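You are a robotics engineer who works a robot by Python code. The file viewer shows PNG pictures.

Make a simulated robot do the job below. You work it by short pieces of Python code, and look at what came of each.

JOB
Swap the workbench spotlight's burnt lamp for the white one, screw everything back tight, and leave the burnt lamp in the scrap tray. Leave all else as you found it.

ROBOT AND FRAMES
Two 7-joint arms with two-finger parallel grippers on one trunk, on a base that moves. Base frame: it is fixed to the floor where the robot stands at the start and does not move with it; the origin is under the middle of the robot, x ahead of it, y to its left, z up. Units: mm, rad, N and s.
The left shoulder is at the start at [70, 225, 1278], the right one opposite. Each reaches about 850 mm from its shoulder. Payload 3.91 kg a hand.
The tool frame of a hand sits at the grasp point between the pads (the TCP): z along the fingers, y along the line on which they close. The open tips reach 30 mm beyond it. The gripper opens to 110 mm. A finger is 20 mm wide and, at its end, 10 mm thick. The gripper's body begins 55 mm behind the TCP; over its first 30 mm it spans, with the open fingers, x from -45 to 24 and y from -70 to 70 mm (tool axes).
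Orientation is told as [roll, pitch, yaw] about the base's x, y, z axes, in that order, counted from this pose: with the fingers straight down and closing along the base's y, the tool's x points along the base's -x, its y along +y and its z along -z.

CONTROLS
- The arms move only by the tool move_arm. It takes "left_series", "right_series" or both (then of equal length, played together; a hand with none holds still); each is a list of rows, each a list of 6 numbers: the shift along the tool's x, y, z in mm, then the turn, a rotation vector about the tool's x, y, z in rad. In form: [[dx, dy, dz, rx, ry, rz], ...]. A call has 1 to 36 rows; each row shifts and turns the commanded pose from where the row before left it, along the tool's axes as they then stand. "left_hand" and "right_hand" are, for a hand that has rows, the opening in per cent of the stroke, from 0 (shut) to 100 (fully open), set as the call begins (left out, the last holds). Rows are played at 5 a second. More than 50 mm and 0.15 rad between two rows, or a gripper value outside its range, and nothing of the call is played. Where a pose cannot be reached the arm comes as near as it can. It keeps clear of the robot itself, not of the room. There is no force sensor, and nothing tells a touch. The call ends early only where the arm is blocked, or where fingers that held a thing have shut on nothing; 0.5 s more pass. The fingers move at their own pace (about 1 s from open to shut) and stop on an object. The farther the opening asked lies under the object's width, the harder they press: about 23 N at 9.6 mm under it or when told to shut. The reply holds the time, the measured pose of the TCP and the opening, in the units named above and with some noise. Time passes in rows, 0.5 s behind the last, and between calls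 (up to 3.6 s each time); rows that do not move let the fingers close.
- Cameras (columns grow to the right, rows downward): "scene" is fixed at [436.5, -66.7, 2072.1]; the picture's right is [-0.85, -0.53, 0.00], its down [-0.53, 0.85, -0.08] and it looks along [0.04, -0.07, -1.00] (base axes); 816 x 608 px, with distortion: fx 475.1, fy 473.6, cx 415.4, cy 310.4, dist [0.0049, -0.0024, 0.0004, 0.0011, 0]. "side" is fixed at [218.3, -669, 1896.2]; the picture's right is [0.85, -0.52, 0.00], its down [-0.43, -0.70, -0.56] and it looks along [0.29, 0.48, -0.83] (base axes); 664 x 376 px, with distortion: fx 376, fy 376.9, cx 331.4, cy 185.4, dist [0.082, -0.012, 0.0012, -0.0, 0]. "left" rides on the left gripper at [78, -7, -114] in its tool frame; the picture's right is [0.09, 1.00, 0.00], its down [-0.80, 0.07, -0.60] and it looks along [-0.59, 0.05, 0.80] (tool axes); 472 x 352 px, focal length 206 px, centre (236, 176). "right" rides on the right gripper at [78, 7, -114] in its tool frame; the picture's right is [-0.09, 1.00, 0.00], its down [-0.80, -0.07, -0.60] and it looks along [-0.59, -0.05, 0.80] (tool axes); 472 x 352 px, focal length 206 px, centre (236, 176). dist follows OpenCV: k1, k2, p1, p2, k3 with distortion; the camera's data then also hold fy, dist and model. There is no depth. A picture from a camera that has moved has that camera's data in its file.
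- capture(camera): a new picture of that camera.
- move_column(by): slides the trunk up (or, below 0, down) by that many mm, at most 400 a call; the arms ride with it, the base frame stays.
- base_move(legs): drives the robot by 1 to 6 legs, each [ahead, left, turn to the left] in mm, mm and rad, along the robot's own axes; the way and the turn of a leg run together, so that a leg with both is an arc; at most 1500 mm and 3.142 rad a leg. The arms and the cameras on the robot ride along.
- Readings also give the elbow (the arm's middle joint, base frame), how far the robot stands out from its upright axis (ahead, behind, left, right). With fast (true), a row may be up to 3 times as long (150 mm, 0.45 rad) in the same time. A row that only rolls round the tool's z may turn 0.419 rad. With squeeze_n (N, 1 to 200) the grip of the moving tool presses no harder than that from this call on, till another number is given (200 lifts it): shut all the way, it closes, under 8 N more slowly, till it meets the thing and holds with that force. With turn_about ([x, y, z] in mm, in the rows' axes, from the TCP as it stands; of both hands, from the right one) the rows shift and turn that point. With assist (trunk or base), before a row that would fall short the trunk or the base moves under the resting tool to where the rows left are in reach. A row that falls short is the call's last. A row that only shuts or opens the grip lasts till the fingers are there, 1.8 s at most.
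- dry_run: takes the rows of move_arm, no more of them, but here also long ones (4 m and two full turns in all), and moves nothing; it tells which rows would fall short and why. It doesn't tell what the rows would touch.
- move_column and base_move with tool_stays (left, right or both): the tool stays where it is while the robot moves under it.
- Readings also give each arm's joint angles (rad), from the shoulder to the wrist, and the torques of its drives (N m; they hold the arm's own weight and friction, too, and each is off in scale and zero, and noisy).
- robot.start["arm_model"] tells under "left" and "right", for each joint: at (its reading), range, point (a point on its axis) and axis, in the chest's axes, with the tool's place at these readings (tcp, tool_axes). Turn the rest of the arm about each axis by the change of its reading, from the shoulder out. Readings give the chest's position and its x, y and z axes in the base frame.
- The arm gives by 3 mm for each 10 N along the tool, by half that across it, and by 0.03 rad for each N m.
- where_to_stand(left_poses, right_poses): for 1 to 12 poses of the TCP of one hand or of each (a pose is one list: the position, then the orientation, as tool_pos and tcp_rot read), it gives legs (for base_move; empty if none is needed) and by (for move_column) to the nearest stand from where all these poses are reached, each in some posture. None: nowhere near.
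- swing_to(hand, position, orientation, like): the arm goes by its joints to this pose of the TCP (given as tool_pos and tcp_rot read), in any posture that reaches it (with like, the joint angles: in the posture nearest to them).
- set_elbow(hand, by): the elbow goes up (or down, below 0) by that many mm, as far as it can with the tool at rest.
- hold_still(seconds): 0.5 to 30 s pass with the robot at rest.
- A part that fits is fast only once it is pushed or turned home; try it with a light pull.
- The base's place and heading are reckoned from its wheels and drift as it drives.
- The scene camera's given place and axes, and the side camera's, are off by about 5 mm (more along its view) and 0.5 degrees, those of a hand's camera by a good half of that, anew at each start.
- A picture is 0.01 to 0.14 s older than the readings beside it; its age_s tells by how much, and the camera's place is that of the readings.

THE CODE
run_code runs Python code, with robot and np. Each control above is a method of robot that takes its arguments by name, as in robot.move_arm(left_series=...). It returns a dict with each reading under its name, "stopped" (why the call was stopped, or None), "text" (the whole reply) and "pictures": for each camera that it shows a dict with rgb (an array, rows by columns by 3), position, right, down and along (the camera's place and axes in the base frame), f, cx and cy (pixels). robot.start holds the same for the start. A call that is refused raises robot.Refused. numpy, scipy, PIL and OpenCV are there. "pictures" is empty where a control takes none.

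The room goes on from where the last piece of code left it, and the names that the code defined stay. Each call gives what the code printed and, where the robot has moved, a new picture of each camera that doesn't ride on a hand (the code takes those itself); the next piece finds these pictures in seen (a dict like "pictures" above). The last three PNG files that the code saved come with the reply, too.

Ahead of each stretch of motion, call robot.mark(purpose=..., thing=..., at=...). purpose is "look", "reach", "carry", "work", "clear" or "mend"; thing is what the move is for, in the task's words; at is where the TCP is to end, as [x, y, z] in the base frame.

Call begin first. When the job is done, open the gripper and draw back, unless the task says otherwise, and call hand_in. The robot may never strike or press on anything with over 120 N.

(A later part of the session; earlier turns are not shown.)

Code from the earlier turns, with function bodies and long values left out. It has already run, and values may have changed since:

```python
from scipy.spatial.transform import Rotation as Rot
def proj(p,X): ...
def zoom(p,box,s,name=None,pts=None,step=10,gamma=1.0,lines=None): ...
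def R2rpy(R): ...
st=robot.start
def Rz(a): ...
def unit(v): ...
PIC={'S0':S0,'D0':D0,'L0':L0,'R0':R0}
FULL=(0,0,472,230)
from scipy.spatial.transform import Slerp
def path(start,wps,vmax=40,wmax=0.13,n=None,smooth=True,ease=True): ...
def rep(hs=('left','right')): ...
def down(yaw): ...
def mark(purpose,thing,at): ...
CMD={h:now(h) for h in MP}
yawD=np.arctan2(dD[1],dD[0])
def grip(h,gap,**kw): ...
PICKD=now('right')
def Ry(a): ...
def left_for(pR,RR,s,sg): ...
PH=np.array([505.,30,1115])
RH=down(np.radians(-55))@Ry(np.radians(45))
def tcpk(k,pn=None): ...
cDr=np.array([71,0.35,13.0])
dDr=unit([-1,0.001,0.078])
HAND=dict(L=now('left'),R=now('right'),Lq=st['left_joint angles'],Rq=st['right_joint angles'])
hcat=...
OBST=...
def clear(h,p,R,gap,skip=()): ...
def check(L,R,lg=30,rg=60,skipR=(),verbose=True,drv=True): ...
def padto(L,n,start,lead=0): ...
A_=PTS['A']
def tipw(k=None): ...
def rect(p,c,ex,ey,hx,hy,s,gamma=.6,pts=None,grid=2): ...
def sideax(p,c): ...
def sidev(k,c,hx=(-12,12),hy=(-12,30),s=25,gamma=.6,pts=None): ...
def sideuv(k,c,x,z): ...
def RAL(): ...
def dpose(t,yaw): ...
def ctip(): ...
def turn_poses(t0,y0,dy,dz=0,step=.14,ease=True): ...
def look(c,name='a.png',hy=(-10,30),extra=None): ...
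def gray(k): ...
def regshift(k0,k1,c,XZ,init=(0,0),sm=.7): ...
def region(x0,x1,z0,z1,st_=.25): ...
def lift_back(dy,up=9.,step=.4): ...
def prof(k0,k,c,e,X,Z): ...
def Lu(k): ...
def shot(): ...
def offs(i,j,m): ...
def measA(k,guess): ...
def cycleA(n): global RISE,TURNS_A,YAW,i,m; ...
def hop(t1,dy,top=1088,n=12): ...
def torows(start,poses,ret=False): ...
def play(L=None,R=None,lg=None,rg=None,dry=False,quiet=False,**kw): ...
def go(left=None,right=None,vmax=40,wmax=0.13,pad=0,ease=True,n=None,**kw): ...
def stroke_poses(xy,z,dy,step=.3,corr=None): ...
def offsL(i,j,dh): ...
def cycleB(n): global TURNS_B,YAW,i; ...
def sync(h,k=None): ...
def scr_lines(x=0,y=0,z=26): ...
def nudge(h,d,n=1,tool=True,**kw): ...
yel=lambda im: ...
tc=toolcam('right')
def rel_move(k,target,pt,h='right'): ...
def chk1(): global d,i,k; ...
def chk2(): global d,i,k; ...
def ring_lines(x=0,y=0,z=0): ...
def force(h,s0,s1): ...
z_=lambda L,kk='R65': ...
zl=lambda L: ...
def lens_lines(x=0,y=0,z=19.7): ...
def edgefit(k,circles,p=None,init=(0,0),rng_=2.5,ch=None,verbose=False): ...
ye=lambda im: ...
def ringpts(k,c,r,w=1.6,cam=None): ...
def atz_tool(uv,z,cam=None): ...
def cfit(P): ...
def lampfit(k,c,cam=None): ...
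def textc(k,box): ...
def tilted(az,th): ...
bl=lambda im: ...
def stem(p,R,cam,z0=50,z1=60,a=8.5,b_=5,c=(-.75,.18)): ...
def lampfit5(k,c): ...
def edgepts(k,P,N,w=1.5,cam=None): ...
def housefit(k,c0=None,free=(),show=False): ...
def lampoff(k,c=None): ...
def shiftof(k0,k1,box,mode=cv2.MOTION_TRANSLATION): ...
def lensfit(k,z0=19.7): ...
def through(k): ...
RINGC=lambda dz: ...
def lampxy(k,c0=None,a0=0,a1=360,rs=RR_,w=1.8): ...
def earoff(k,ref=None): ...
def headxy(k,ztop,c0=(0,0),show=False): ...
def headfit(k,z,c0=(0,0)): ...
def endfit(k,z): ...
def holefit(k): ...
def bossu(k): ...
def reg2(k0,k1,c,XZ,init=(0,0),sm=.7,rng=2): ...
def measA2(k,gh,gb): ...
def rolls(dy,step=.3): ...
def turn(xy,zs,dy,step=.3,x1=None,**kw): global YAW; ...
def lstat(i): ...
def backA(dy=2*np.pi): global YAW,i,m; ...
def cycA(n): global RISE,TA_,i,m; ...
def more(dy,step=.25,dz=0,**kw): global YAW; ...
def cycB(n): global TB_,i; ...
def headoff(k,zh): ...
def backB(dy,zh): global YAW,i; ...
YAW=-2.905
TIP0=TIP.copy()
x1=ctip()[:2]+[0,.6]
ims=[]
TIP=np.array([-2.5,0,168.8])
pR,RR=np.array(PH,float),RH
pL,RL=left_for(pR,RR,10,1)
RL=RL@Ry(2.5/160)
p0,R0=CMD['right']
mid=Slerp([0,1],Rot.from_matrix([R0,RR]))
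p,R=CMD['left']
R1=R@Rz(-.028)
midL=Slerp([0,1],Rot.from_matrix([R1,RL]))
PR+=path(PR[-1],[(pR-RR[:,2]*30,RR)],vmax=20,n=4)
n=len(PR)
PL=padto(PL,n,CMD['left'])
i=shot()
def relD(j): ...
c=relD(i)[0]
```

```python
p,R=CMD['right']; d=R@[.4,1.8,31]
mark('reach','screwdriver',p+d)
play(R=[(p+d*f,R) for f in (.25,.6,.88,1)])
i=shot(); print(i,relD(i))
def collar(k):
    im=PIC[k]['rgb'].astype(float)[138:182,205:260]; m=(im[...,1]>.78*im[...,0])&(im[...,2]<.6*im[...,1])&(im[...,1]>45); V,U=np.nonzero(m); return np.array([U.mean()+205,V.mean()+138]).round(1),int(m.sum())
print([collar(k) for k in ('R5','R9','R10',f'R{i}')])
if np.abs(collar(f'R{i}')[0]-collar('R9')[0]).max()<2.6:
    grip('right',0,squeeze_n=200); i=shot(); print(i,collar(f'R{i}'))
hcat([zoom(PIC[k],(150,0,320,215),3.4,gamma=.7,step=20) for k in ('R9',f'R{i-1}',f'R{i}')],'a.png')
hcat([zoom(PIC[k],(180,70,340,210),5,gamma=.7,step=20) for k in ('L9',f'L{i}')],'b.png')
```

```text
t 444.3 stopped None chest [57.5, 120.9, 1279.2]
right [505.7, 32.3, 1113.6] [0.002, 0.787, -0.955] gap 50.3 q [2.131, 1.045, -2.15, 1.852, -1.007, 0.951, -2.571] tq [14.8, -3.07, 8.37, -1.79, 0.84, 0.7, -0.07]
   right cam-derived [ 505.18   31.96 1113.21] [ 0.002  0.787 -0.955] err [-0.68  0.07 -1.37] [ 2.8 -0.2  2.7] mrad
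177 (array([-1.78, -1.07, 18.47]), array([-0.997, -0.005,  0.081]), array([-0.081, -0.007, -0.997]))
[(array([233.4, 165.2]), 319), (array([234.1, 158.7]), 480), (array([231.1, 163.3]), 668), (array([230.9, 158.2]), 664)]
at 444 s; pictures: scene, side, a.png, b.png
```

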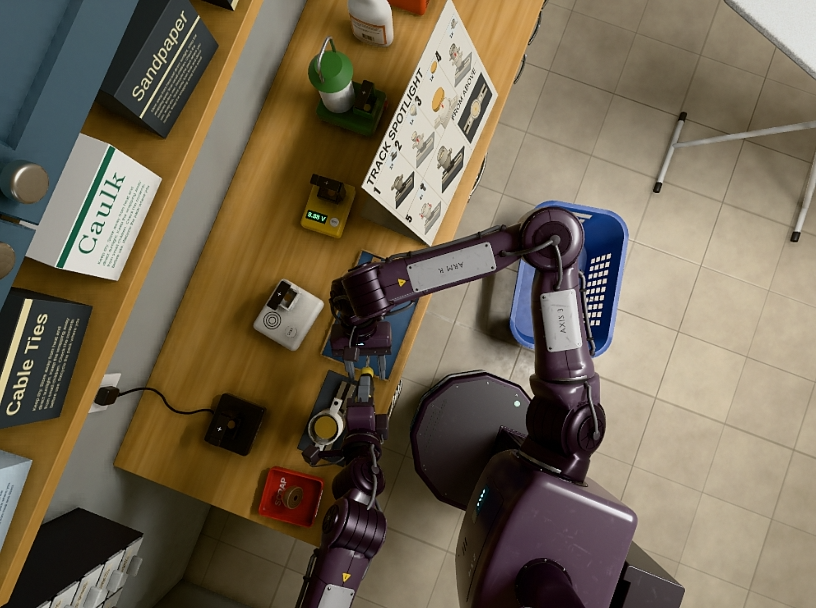

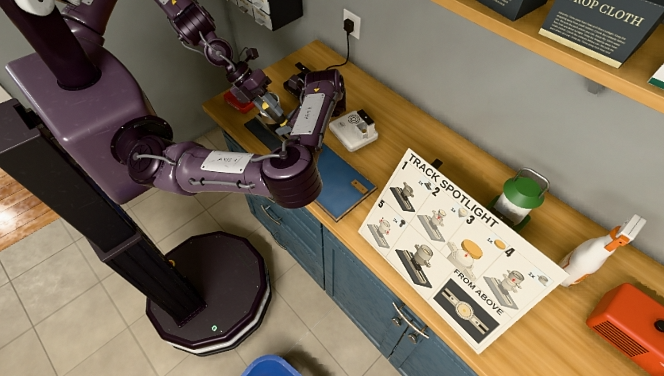

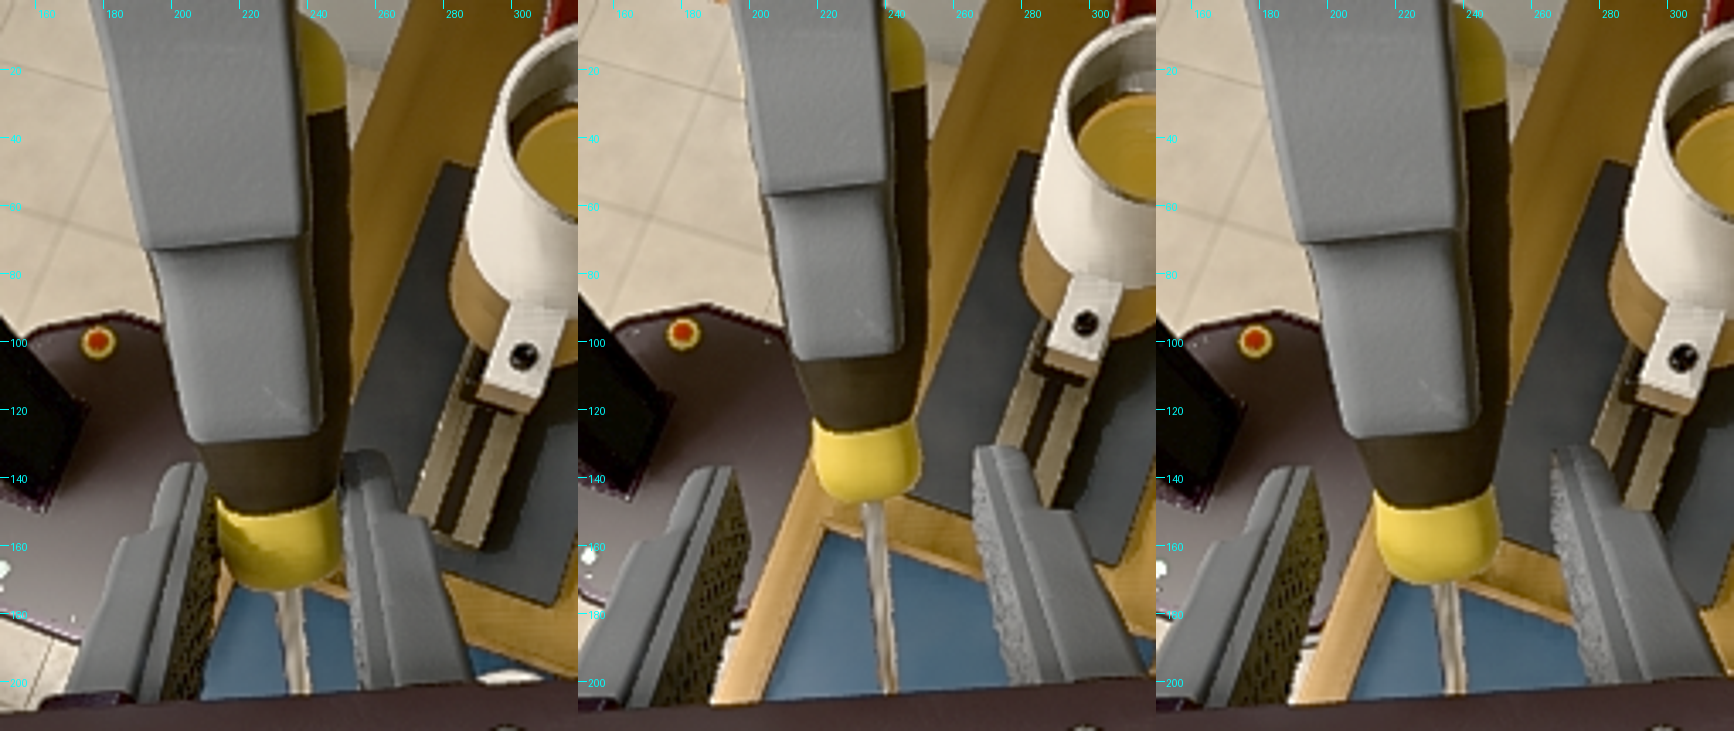

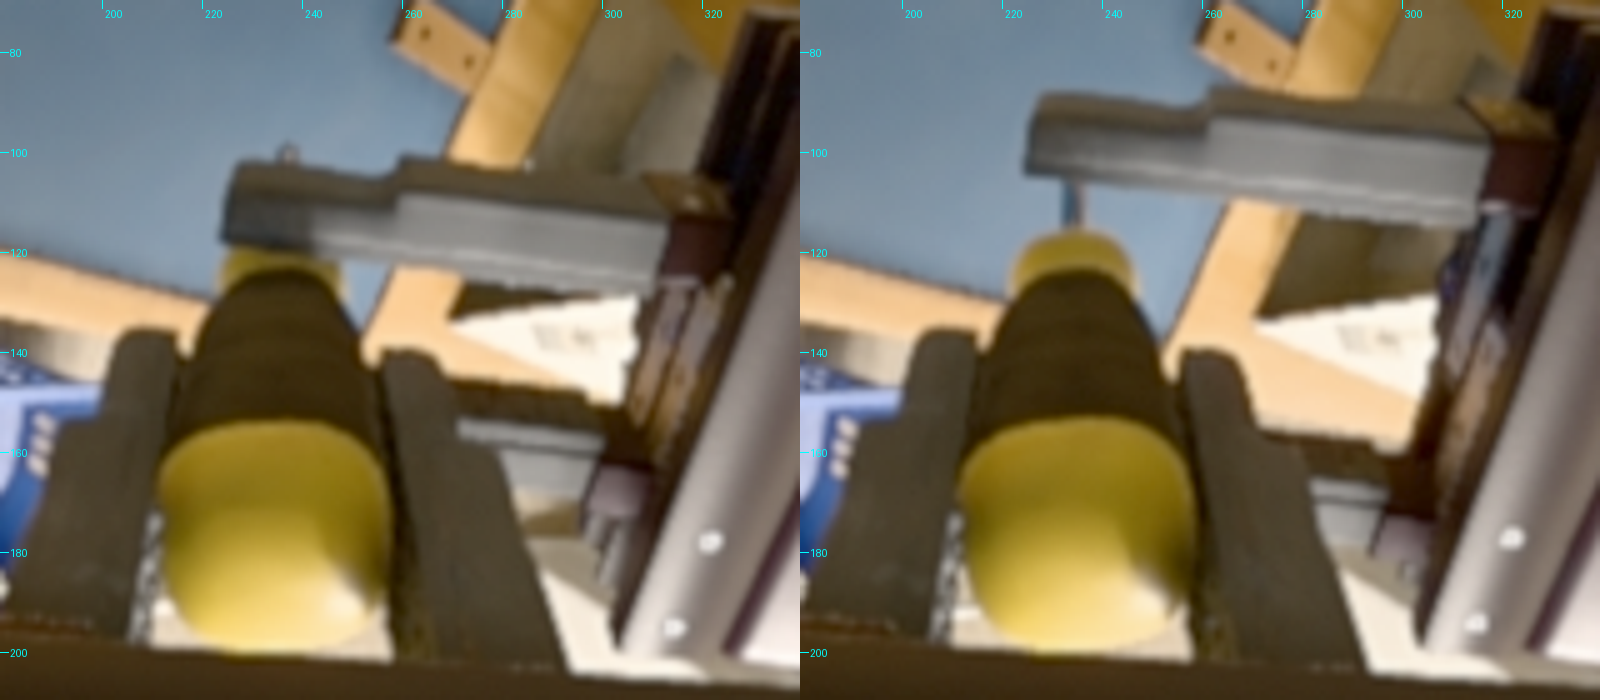

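```python
grip('right',0,squeeze_n=200)
if abs(st['right_finger_gap']-26.3)<1:
    mark('clear','screwdriver',CMD['left'][0]-CMD['left'][1][:,2]*80)
    grip('left',50)
i=shot(); print(i)
hcat([zoom(PIC[k],(150,0,320,215),3.4,gamma=.7,step=20) for k in ('R8',f'R{i-1}',f'R{i}')],'a.png')
hcat([zoom(PIC[k],(180,70,340,210),5,gamma=.7,step=20) for k in ('L8',f'L{i}')],'b.png')
pl,Rl=CMD['left']; REST_L=(np.array([400,360,1190.]),down(-1.5))
PL=path(CMD['left'],[(pl-Rl[:,2]*80,Rl),REST_L],vmax=24,wmax=.12)
PD=(np.array([526,-100.5,953.]),down(yawD))
PR=path(CMD['right'],[(np.array([524,-88,1030.]),PD[1]),(PD[0]+[0,0,40],PD[1]),(PD[0]+[0,0,12],PD[1])],vmax=20,wmax=.1)
n=max(len(PL),len(PR)+5); PL=padto(PL,n,CMD['left']); PR=padto(PR,n,CMD['right'],lead=5)
o=check(PL,PR,lg=50,rg=26,verbose=False); print(o[:,[0,3,4]].T.round())
D=np.array([cDr+s*dDr for s in range(-12,180,8)]); print([round(float(min(f(D@R.T+p).min() for f in OBST.values()))) for p,R in PR])
ok=play(L=PL,R=PR,dry=True)
```

```text
t 445.5 stopped None chest [57.5, 121.0, 1279.2]
right [506.0, 32.6, 1113.8] [0.0, 0.792, -0.957] gap 26.3 q [2.129, 1.045, -2.15, 1.85, -1.007, 0.955, -2.571] tq [14.29, -3.47, 9.27, -1.16, 0.71, 0.95, -0.09]
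   right cam-derived [ 505.61   31.87 1113.49] [-0.001  0.791 -0.958] err [-0.24 -0.02 -1.08] [4.4 3.5 1.9] mrad
t 446.3 stopped None chest [57.5, 120.9, 1279.2]
left [472.9, 75.6, 1148.7] [0.706, 0.011, -2.528] gap 50.3 q [2.115, 0.337, -1.822, 2.07, -0.696, -0.024, 0.689] tq [13.37, 2.53, 7.61, -3.99, 0.96, -0.55, -0.02]
   left cam-derived [ 473.24   75.07 1148.88] [ 0.705  0.012 -2.527] err [-1.74  1.55  0.48] [ 1.4  1.8 -7.2] mrad
178
[[ 27.  44.  59.  77.  92. 102. 115. 131. 147. 168. 192. 217. 242. 269. 295. 314. 323. 328. 331.]
 [ 82.  84.  92. 102. 104. 102. 103. 108. 114. 115. 117. 123. 134. 150. 164. 171. 171. 171. 171.]
 [ 87.  87.  87.  87.  87.  88.  91.  96.  88.  84.  83.  82.  85.  77.  64.  47.  29.  15.   8.]]
[68, 68, 68, 68, 68, 70, 76, 88, 86, 83, 81, 79, 78, 77, 68, 50, 32, 18, 12]
19 every row is in reach
at 446 s; pictures: scene, side, a.png, b.png
```

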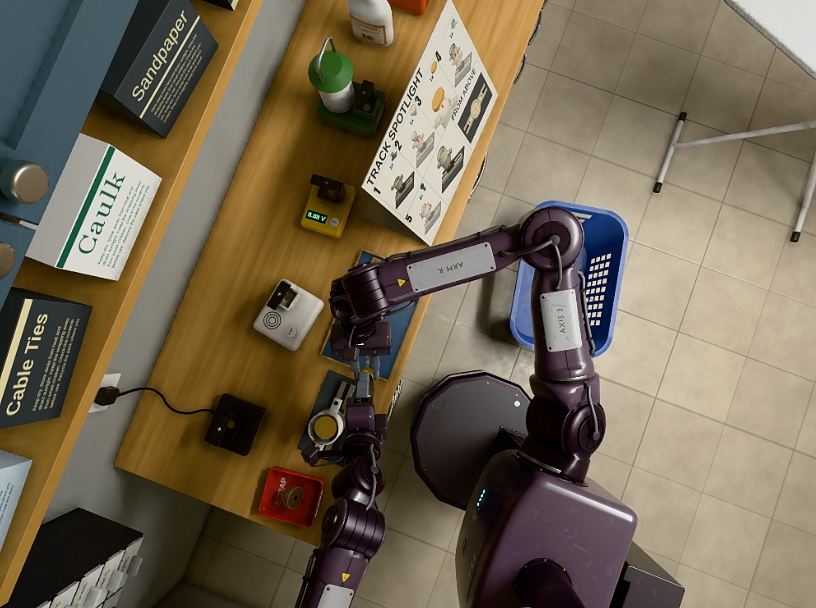

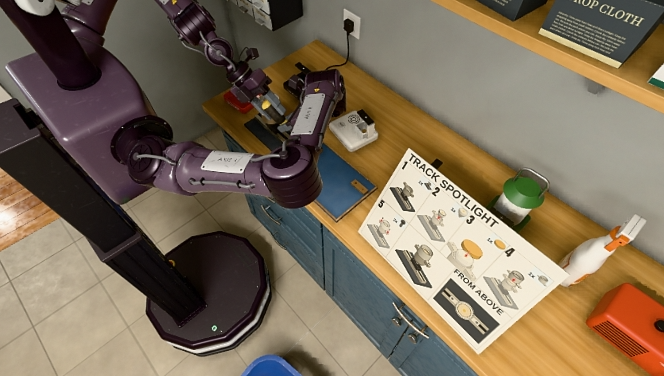

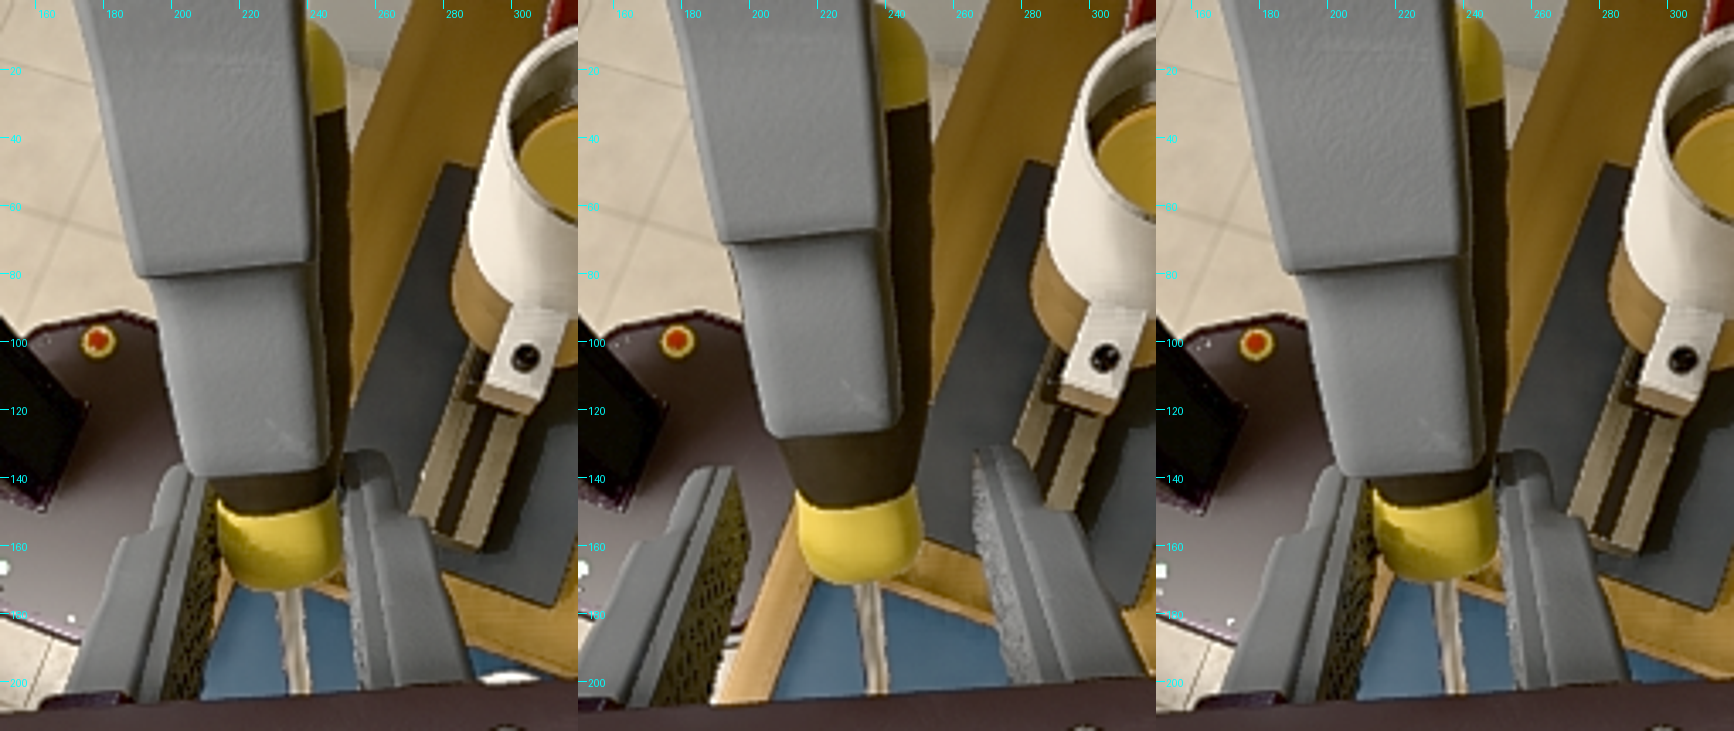

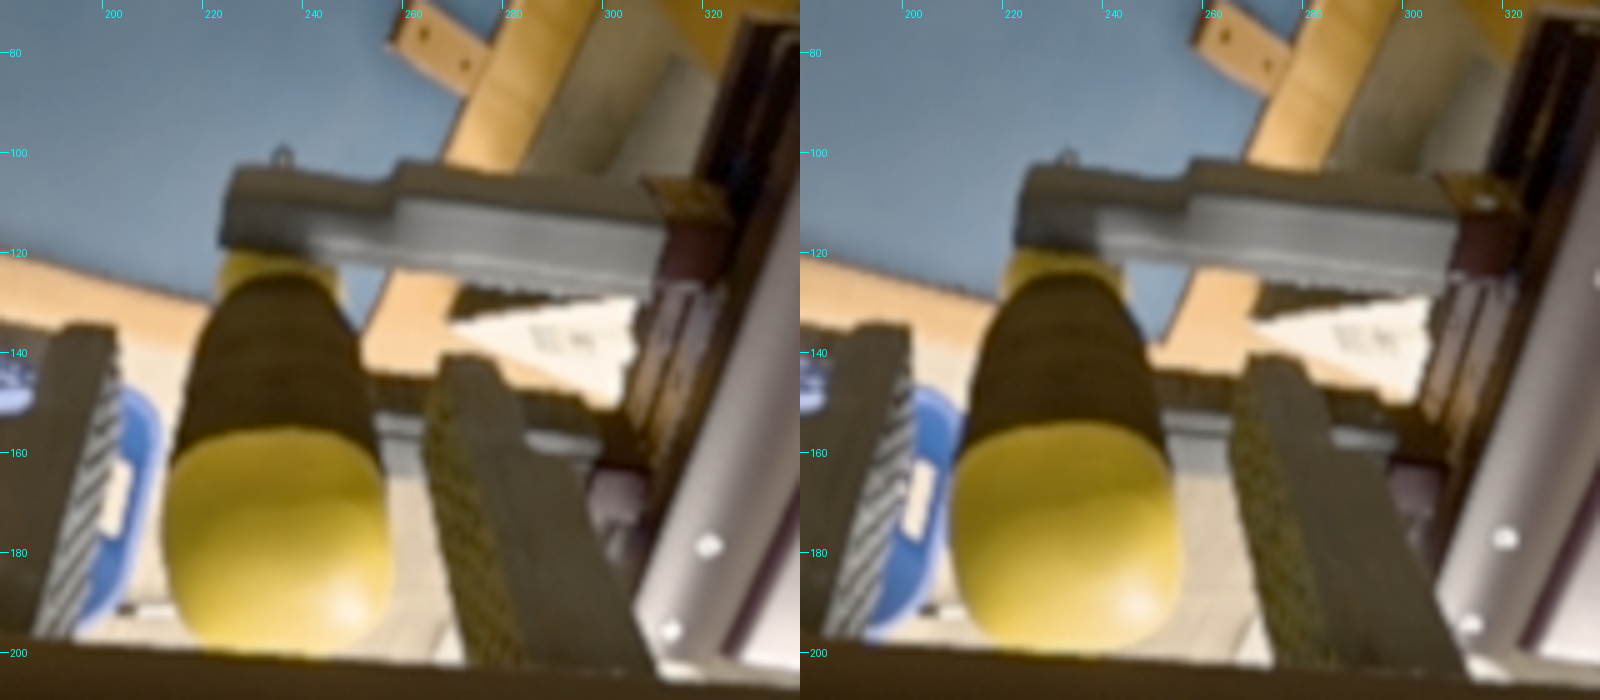

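```python
mark('carry','screwdriver',PD[0])
play(L=PL,R=PR)
i=shot(); print(i); s0=st
hcat([zoom(PIC[k],(130,0,340,215),3.8,gamma=.7,step=20) for k in ('R5',f'R{i}')],'a.png')
zoom(PIC[f'L{i}'],FULL,3,'b.png',step=50)
```

```text
t 451.3 stopped None chest [56.5, 122.8, 1276.8]
left [401.5, 360.2, 1192.7] [-0.006, 0.004, -1.508] gap 50.3 q [2.613, 0.677, -2.15, 2.124, -1.302, 0.73, 1.173] tq [10.43, -2.64, 5.8, -5.83, -0.01, 0.02, 0.03]
right [527.9, -100.1, 963.7] [-0.002, 0.008, -1.16] gap 26.3 q [2.009, 1.093, -2.278, 1.965, -1.204, 0.068, -2.539] tq [14.14, -3.19, 7.92, -0.58, 0.06, 0.24, -0.06]
   left cam-derived [ 401.44  360.41 1191.57] [-0.007  0.005 -1.508] err [1.46 0.42 1.62] [ 4.4  6.9 -7.7] mrad
   right cam-derived [ 527.18 -100.56  963.49] [-0.002  0.007 -1.161] err [ 1.18 -0.01 -1.54] [5.7 4.2 4.3] mrad
179
at 451 s; pictures: scene, side, a.png, b.png
```

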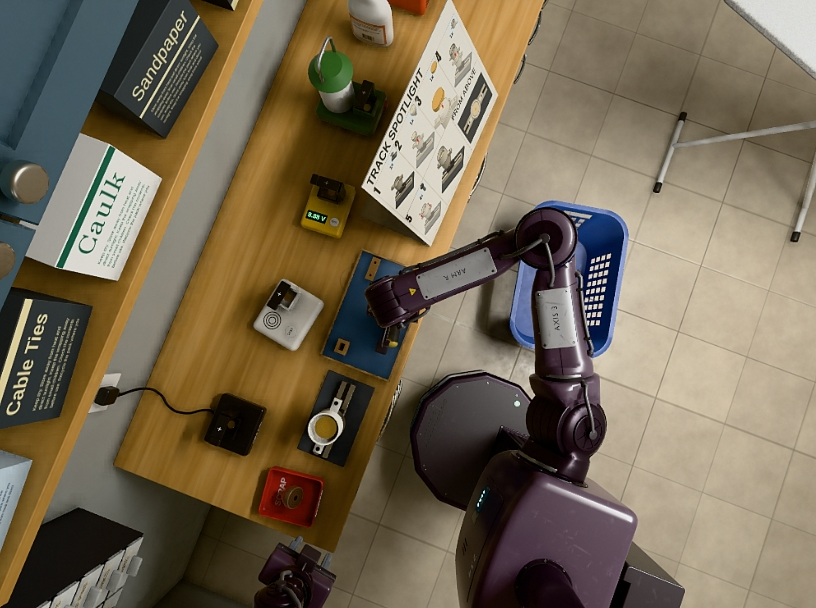

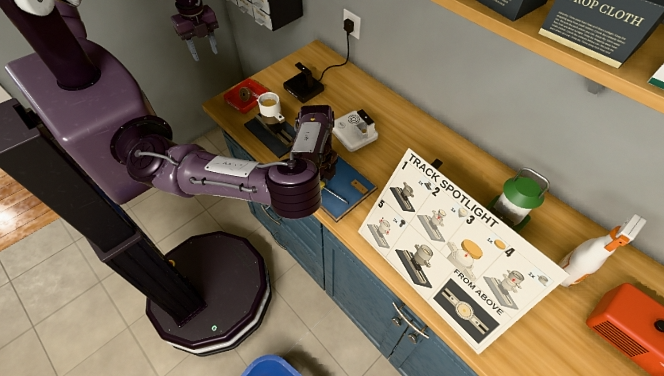

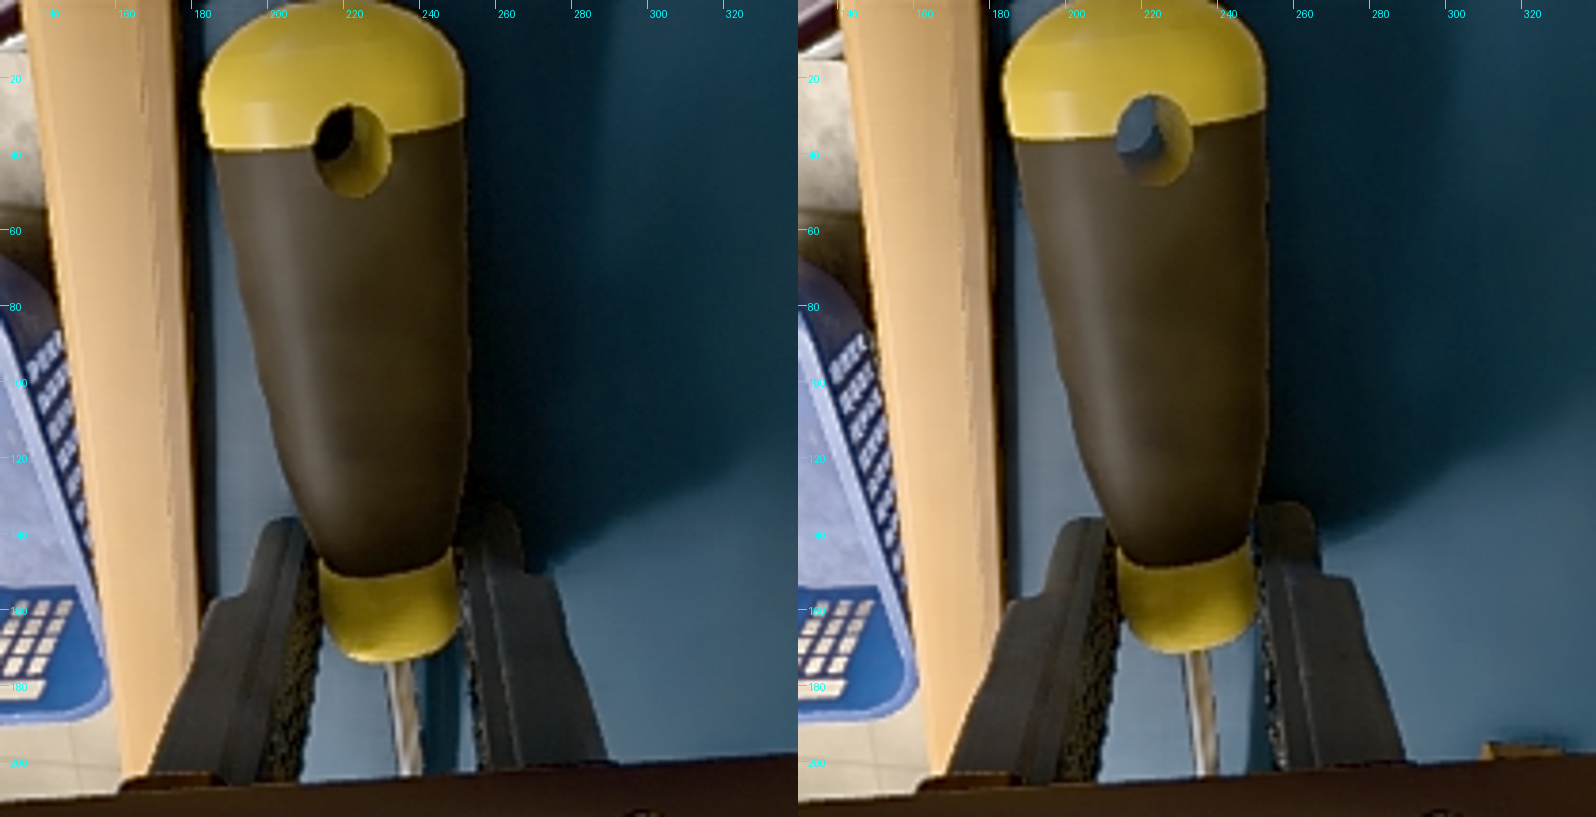

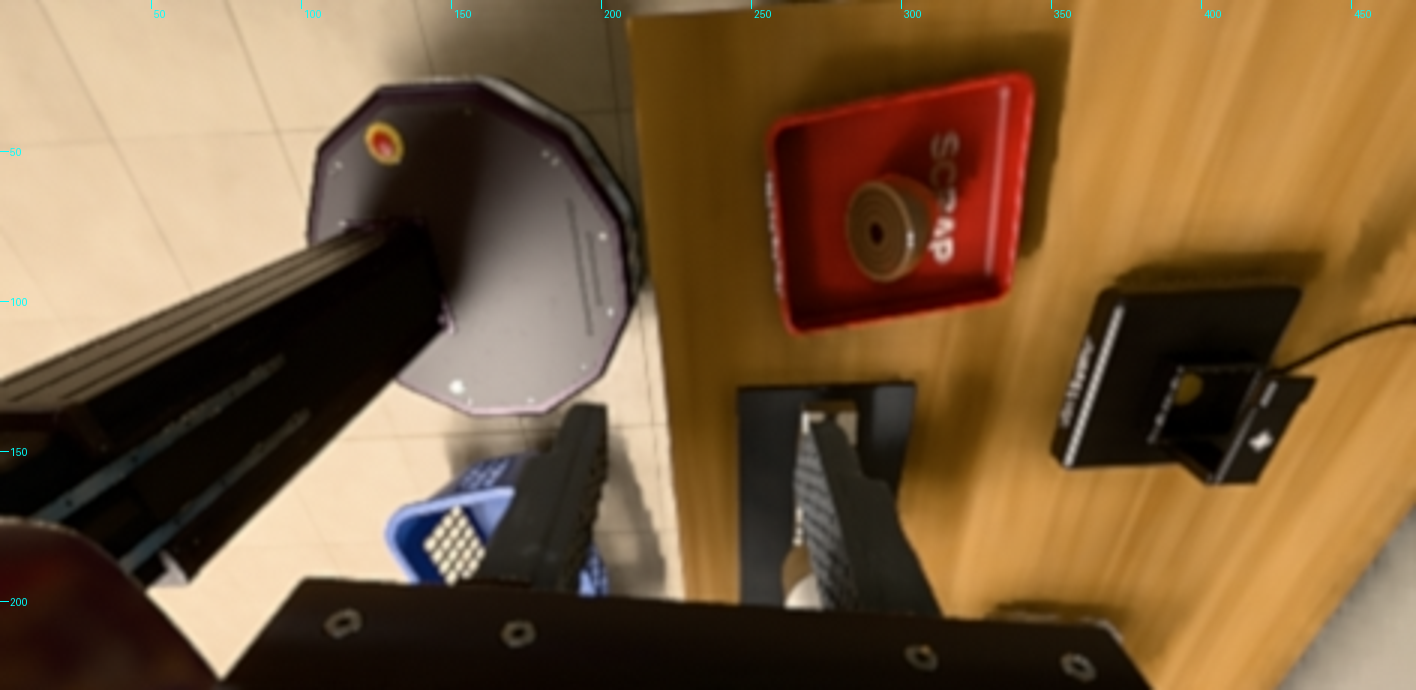

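```python
print(CMD['right'])
rep()
print(PD, yawD)
print([k for k in PIC if k[0] in 'SD'])
```

```text
(array([ 525.999, -100.551,  965.036]), array([[-0.394,  0.919, -0.   ],
       [ 0.919,  0.394,  0.   ],
       [ 0.   , -0.   , -1.   ]]))
t 451.3 stopped None chest [56.5, 122.8, 1276.8]
left [401.5, 360.2, 1192.7] [-0.006, 0.004, -1.508] gap 50.3 q [2.613, 0.677, -2.15, 2.124, -1.302, 0.73, 1.173] tq [10.43, -2.64, 5.8, -5.83, -0.01, 0.02, 0.03]
right [527.9, -100.1, 963.7] [-0.002, 0.008, -1.16] gap 26.3 q [2.009, 1.093, -2.278, 1.965, -1.204, 0.068, -2.539] tq [14.14, -3.19, 7.92, -0.58, 0.06, 0.24, -0.06]
   left cam-derived [ 401.44  360.41 1191.57] [-0.007  0.005 -1.508] err [1.46 0.42 1.62] [ 4.4  6.9 -7.7] mrad
   right cam-derived [ 527.18 -100.56  963.49] [-0.002  0.007 -1.161] err [ 1.18 -0.01 -1.54] [5.7 4.2 4.3] mrad
(array([ 526. , -100.5,  953. ]), array([[-0.394,  0.919,  0.   ],
       [ 0.919,  0.394,  0.   ],
       [ 0.   ,  0.   , -1.   ]])) -1.165407225615895
['S0', 'D0', 'S1', 'D1', 'S2', 'D2', 'S3', 'D3', 'S5', 'D5', 'S6', 'D6', 'S7', 'D7', 'S8', 'D8', 'S11', 'D11', 'D61', 'S63', 'D63', 'S70', 'D70', 'S71', 'D71', 'D79', 'S80', 'D80', 'S82', 'D86', 'S94', 'D94', 'S105', 'D105', 'S113', 'D113', 'S121']
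at 451 s; pictures: none, as the robot has not moved
```

```python
mark('carry','screwdriver',[526,-100.5,953])
s0=st
p,R=CMD['right']
play(R=[(p+np.array([-.6,0,-5.5]),R),(p+np.array([-1,0,-9]),R),(p+np.array([-1,0,-10.5]),R)])
print(force('right',s0,st))
i=shot()
hcat([zoom(PIC[f'R{i}'],FULL,2,step=50),zoom(PIC['R5'],FULL,2,step=50)],'a.png')
```

```text
t 452.2 stopped None chest [56.3, 122.9, 1276.8]
right [524.6, -99.9, 955.5] [0.0, 0.008, -1.16] gap 26.3 q [1.986, 1.089, -2.283, 1.963, -1.183, 0.051, -2.538] tq [12.62, -3.05, 7.55, -0.17, 0.2, 0.24, 0.01]
   right cam-derived [525.45 -99.74 954.57] [-0.001  0.008 -1.161] err [0.44 0.79 0.04] [6.3 3.5 4.2] mrad
[-0.137 -0.615  3.483]
at 452 s; pictures: scene, side, a.png
```

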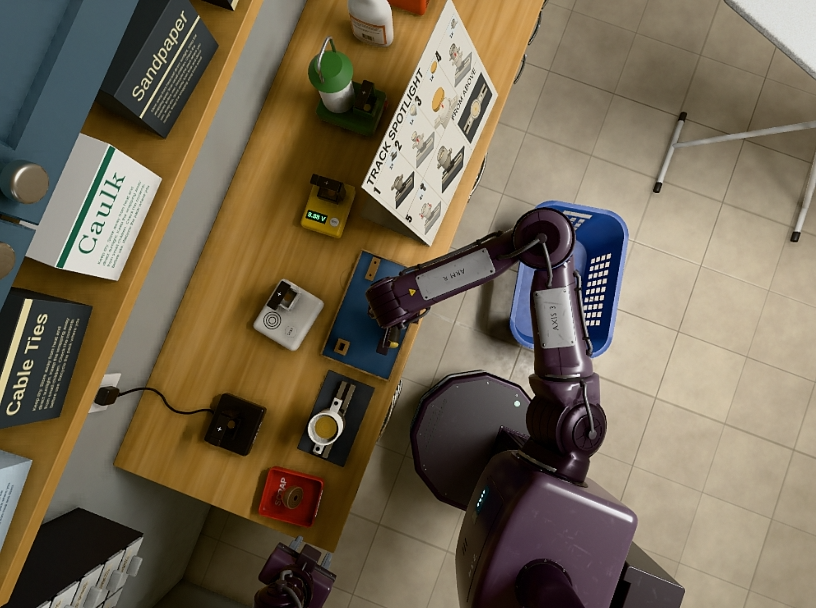

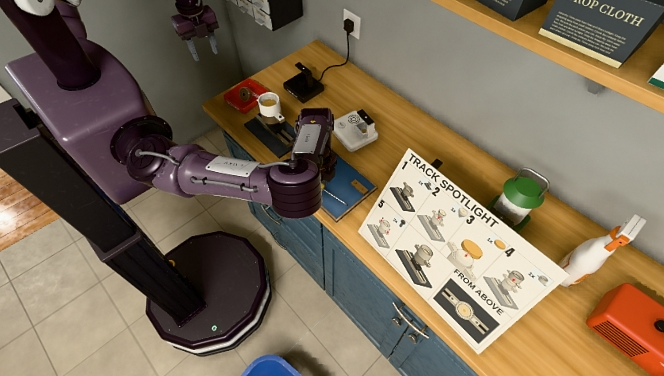

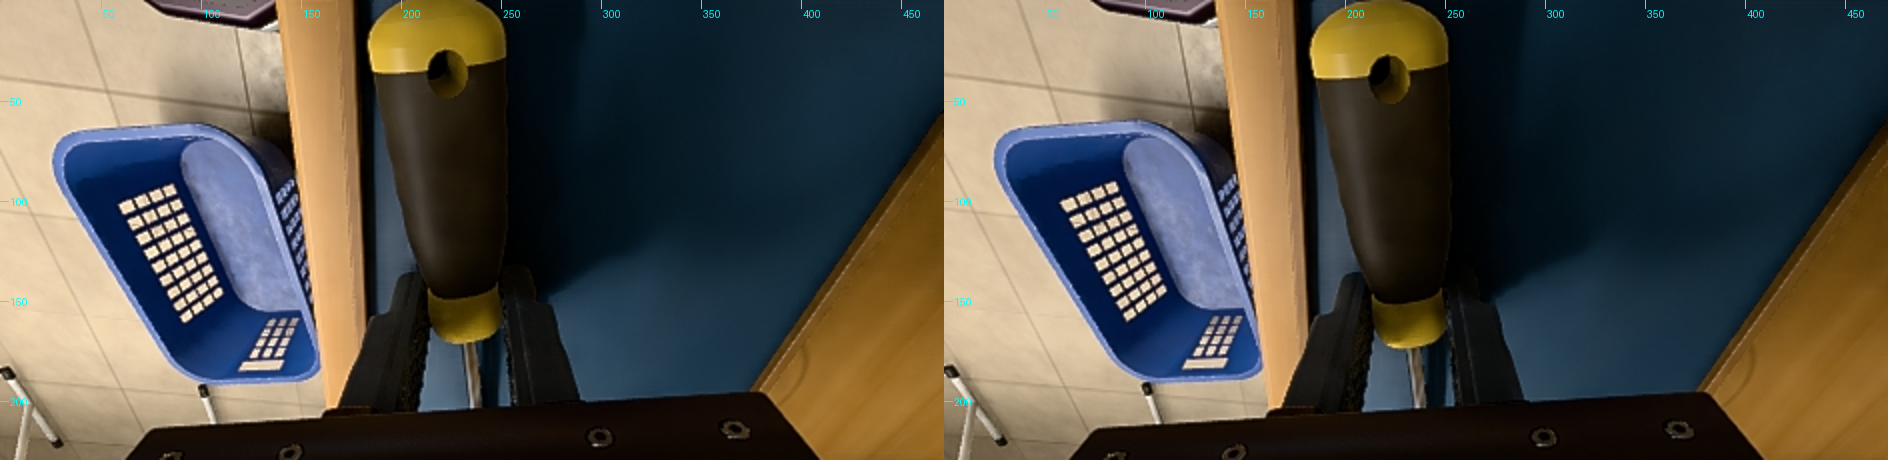

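```python
nudge('right',[0,0,1.5],1)
print(force('right',s0,st))
mark('clear','screwdriver',CMD['right'][0])
grip('right',48)
i=shot()
j=shot()
hcat([zoom(PIC[f'R{i}'],FULL,2,step=50,gamma=.7),zoom(PIC[f'R{j}'],FULL,2,step=50,gamma=.7)],'a.png')
```

```text
t 452.5 stopped None chest [56.2, 122.8, 1276.9]
right [524.6, -99.9, 955.4] [0.0, 0.003, -1.16] gap 26.3 q [1.984, 1.087, -2.281, 1.963, -1.183, 0.051, -2.538] tq [11.14, -3.19, 6.32, -0.5, 0.31, 0.17, -0.14]
   right cam-derived [525.4  -99.73 954.45] [-0.001  0.005 -1.161] err [0.38 0.81 1.42] [3.7 2.1 4.3] mrad
[-0.779 -0.746  8.453]
t 454.0 stopped None chest [56.2, 123.2, 1276.8]
right [523.9, -100.7, 954.0] [0.0, 0.007, -1.161] gap 48.3 q [1.983, 1.094, -2.285, 1.963, -1.18, 0.045, -2.543] tq [12.54, -1.95, 6.95, -0.71, -0.15, 0.08, -0.03]
   right cam-derived [ 524.58 -100.76  953.56] [-0.     0.007 -1.162] err [-0.43 -0.23  0.52] [6.2 3.  3.6] mrad
at 454 s; pictures: scene, side, a.png
```

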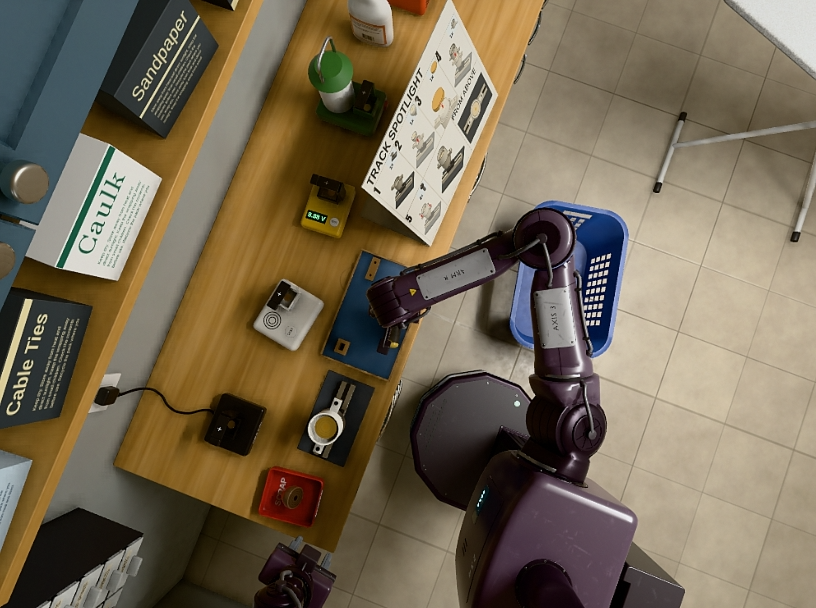

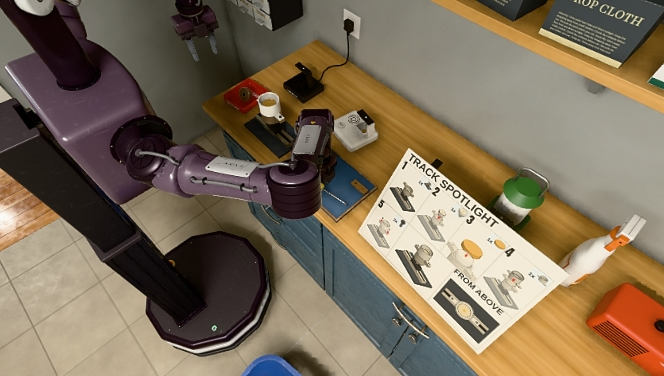

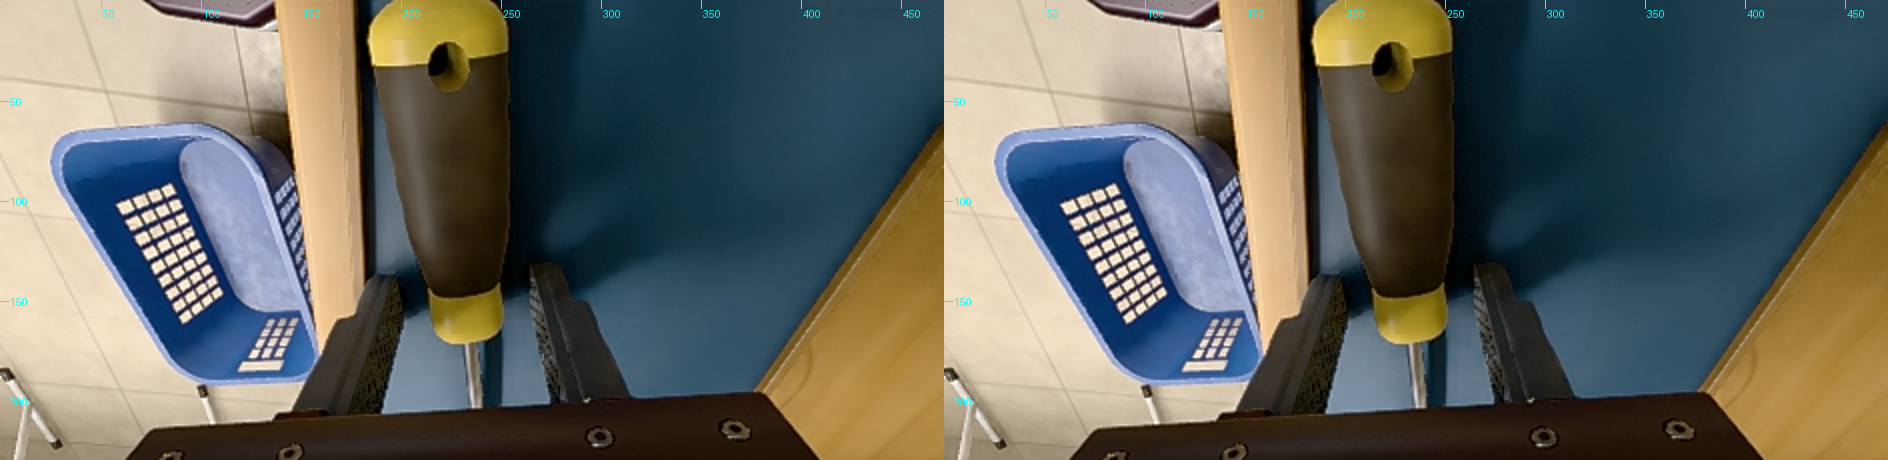

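```python
p,R=CMD['right']
PE=np.array([450,-120,1140.])
W=path(CMD['right'],[(p+np.array([0,0,80]),R),(PE,R)],vmax=40)
print(len(W))
play(R=W,dry=True)
for w in W: print(np.round(w[0]), clear('right',w[0],w[1],48))
print({k:v for k,v in st.items() if 'elbow' in k})
```

```text
8
8 right hand would fall short: row 7, 8 (row 7: joint 3, 5 at its end (1 is at the shoulder); short by 17.0 mm and 0.0 rad; another posture of the arm reaches the last pose; with assist the robot looks for a place from which the rows are in reach)
[ 525. -101.  965.] (8.001791315723153, 'bench')
[ 525. -101.  991.] (33.65737084246916, 'bench')
[ 523. -101. 1024.] (67.11651599859226, 'bench')
[ 510. -104. 1054.] (97.11885891647648, 'bench')
[ 491. -109. 1082.] (124.82004297172944, 'bench')
[ 471. -114. 1110.] (140.4553071456104, 'card')
[ 457. -118. 1130.] (143.52212882267793, 'card')
[ 450. -120. 1140.] (144.68780662179495, 'card')
{'left_elbow': [172.0, 555.7, 1482.0], 'right_elbow': [357.0, -307.2, 1324.5]}
at 454 s; pictures: scene, side
```

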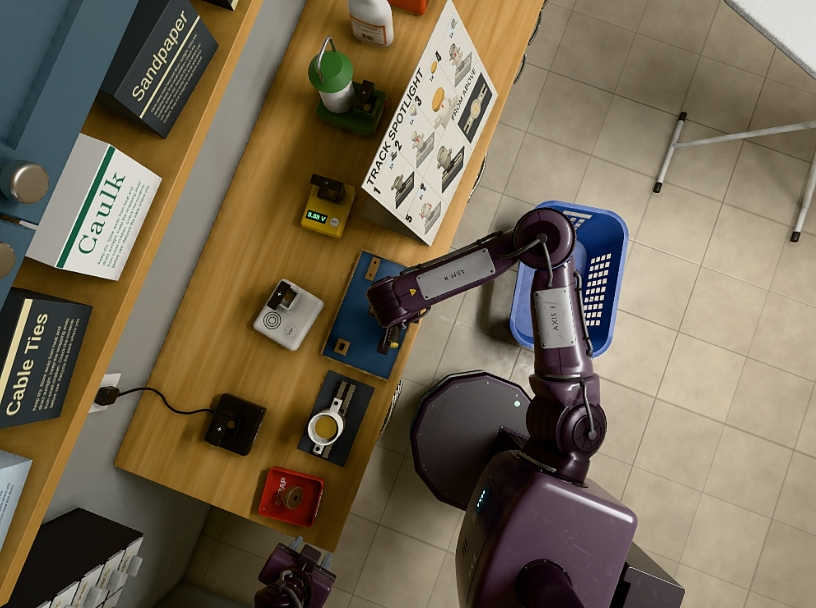

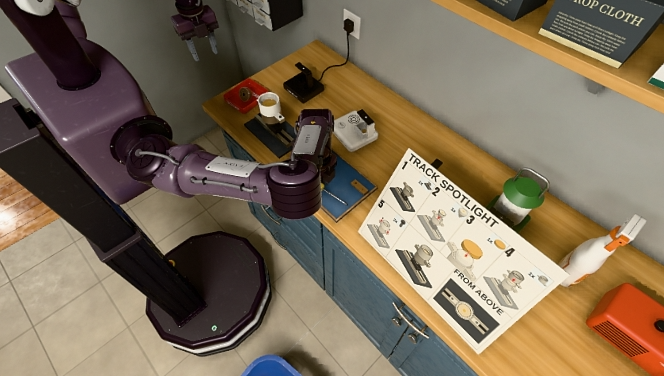

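```python
for PE,yw in (([430,-130,1090],-1.165),([420,-150,1090],-1.165),([400,-150,1080],-1.165),([420,-150,1100],-0.8),([400,-160,1100],-0.7),([450,-130,1100],-1.165)):
    W=path(CMD['right'],[(p+np.array([0,0,80]),R),(np.array(PE,float),down(yw))],vmax=40)
    print(PE,yw,clear('right',W[-1][0],W[-1][1],48)); play(R=W,dry=True)
```

```text
[430, -130, 1090] -1.165 (136.35238591406568, 'bench')
7 right hand would fall short: row 6, 7 (row 6: joint 3, 5 at its end (1 is at the shoulder); short by 17.0 mm and 0.0 rad; another posture of the arm reaches the last pose; with assist the robot looks for a place from which the rows are in reach)
[420, -150, 1090] -1.165 (128.07693560571983, 'card')
8 right hand would fall short: row 6, 7, 8 (row 6: joint 3, 5 at its end (1 is at the shoulder); short by 15.0 mm and 0.0 rad; another posture of the arm reaches the last pose; with assist the robot looks for a place from which the rows are in reach)
[400, -150, 1080] -1.165 (136.5323538095959, 'card')
8 right hand would fall short: row 6, 7, 8 (row 6: joint 3, 5 at its end (1 is at the shoulder); short by 23.0 mm and 0.0 rad; another posture of the arm reaches the last pose; with assist the robot looks for a place from which the rows are in reach)
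[420, -150, 1100] -0.8 (140.50586943712378, 'card')
8 right hand would fall short: row 6, 7, 8 (row 6: joint 3, 5 at its end (1 is at the shoulder); short by 19.0 mm and 0.052 rad; another posture of the arm reaches the last pose; with assist the robot looks for a place from which the rows are in reach)
[400, -160, 1100] -0.7 (148.54358891932333, 'card')
8 right hand would fall short: row 6, 7, 8 (row 6: joint 3, 5 at its end (1 is at the shoulder); short by 35.0 mm and 0.105 rad; another posture of the arm reaches the last pose; with assist the robot looks for a place from which the rows are in reach)
[450, -130, 1100] -1.165 (134.58648068044178, 'card')
7 right hand would fall short: row 6, 7 (row 6: joint 3, 5 at its end (1 is at the shoulder); short by 9.0 mm and 0.0 rad; another posture of the arm reaches the last pose; with assist the robot looks for a place from which the rows are in reach)
at 454 s; pictures: scene, side
```

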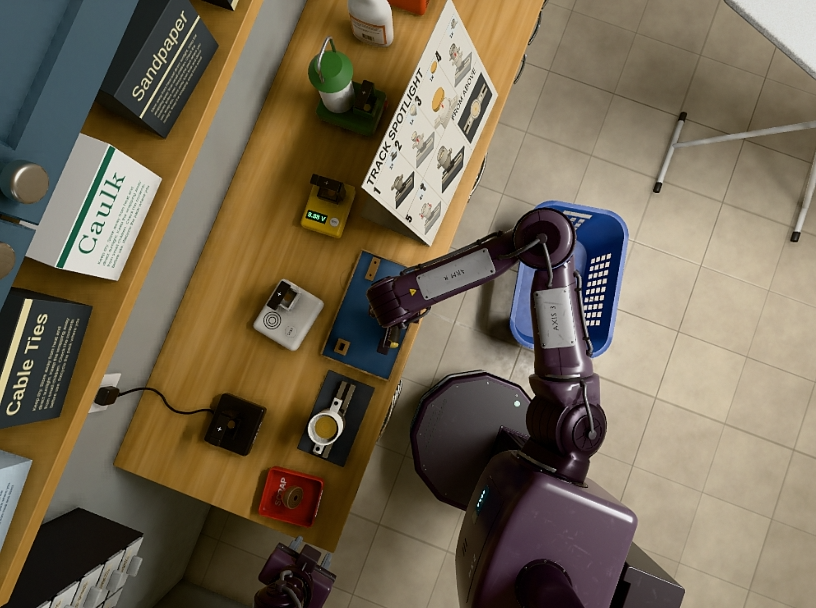

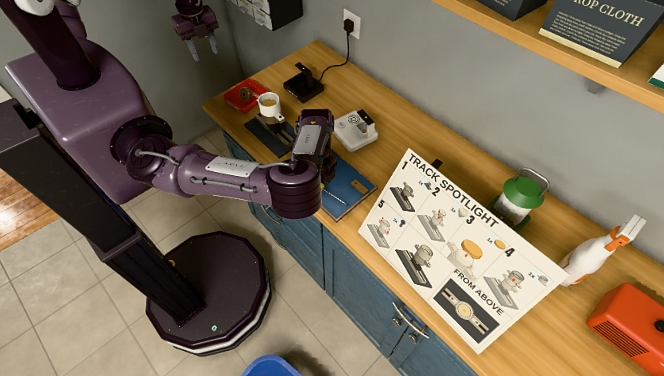

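```python
for PE,yw in (([480,-130,1150],-1.165),([470,-170,1170],-1.165),([460,-200,1200],-1.165),([490,-120,1130],-1.165),([450,-150,1200],-1.165),([430,-180,1230],-1.165)):
    W=path(CMD['right'],[(p+np.array([0,0,90]),R),(np.array(PE,float),down(yw))],vmax=40)
    print(PE,yw,min(clear('right',w[0],w[1],48) for w in W[3:])); play(R=W,dry=True)
```

```text
[480, -130, 1150] -1.165 (99.11543984876403, 'bench')
8 right hand would fall short: row 7, 8 (row 7: joint 3, 5 at its end (1 is at the shoulder); short by 12.0 mm and 0.0 rad; another posture of the arm reaches the last pose; with assist the robot looks for a place from which the rows are in reach)
[470, -170, 1170] -1.165 (98.35888091827951, 'bench')
9 right hand would fall short: row 6, 7, 8, 9 (row 6: joint 3, 5 at its end (1 is at the shoulder); short by 4.0 mm and 0.0 rad; another posture of the arm reaches the last pose; with assist the robot looks for a place from which the rows are in reach)
[460, -200, 1200] -1.165 (90.81688277435096, 'card')
10 right hand would fall short: row 6, 7, 8, 9, 10 (row 6: joint 3, 5 at its end (1 is at the shoulder); short by 11.0 mm and 0.0 rad; another posture of the arm reaches the last pose; with assist the robot looks for a place from which the rows are in reach)
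[490, -120, 1130] -1.165 (104.80228317123533, 'bench')
7 every row is in reach
[450, -150, 1200] -1.165 (109.13375436993078, 'bench')
9 right hand would fall short: row 6, 7, 8, 9 (row 6: joint 3, 5 at its end (1 is at the shoulder); short by 11.0 mm and 0.0 rad; the last pose is in reach with the trunk moved by -50.0 mm; with assist the robot looks for a place from which the rows are in reach)
[430, -180, 1230] -1.165 (110.04727269401815, 'bench')
10 right hand would fall short: row 6, 7, 8, 9, 10 (row 6: joint 3, 5 at its end (1 is at the shoulder); short by 22.0 mm and 0.0 rad; another posture of the arm reaches the last pose; with assist the robot looks for a place from which the rows are in reach)
at 454 s; pictures: scene, side
```

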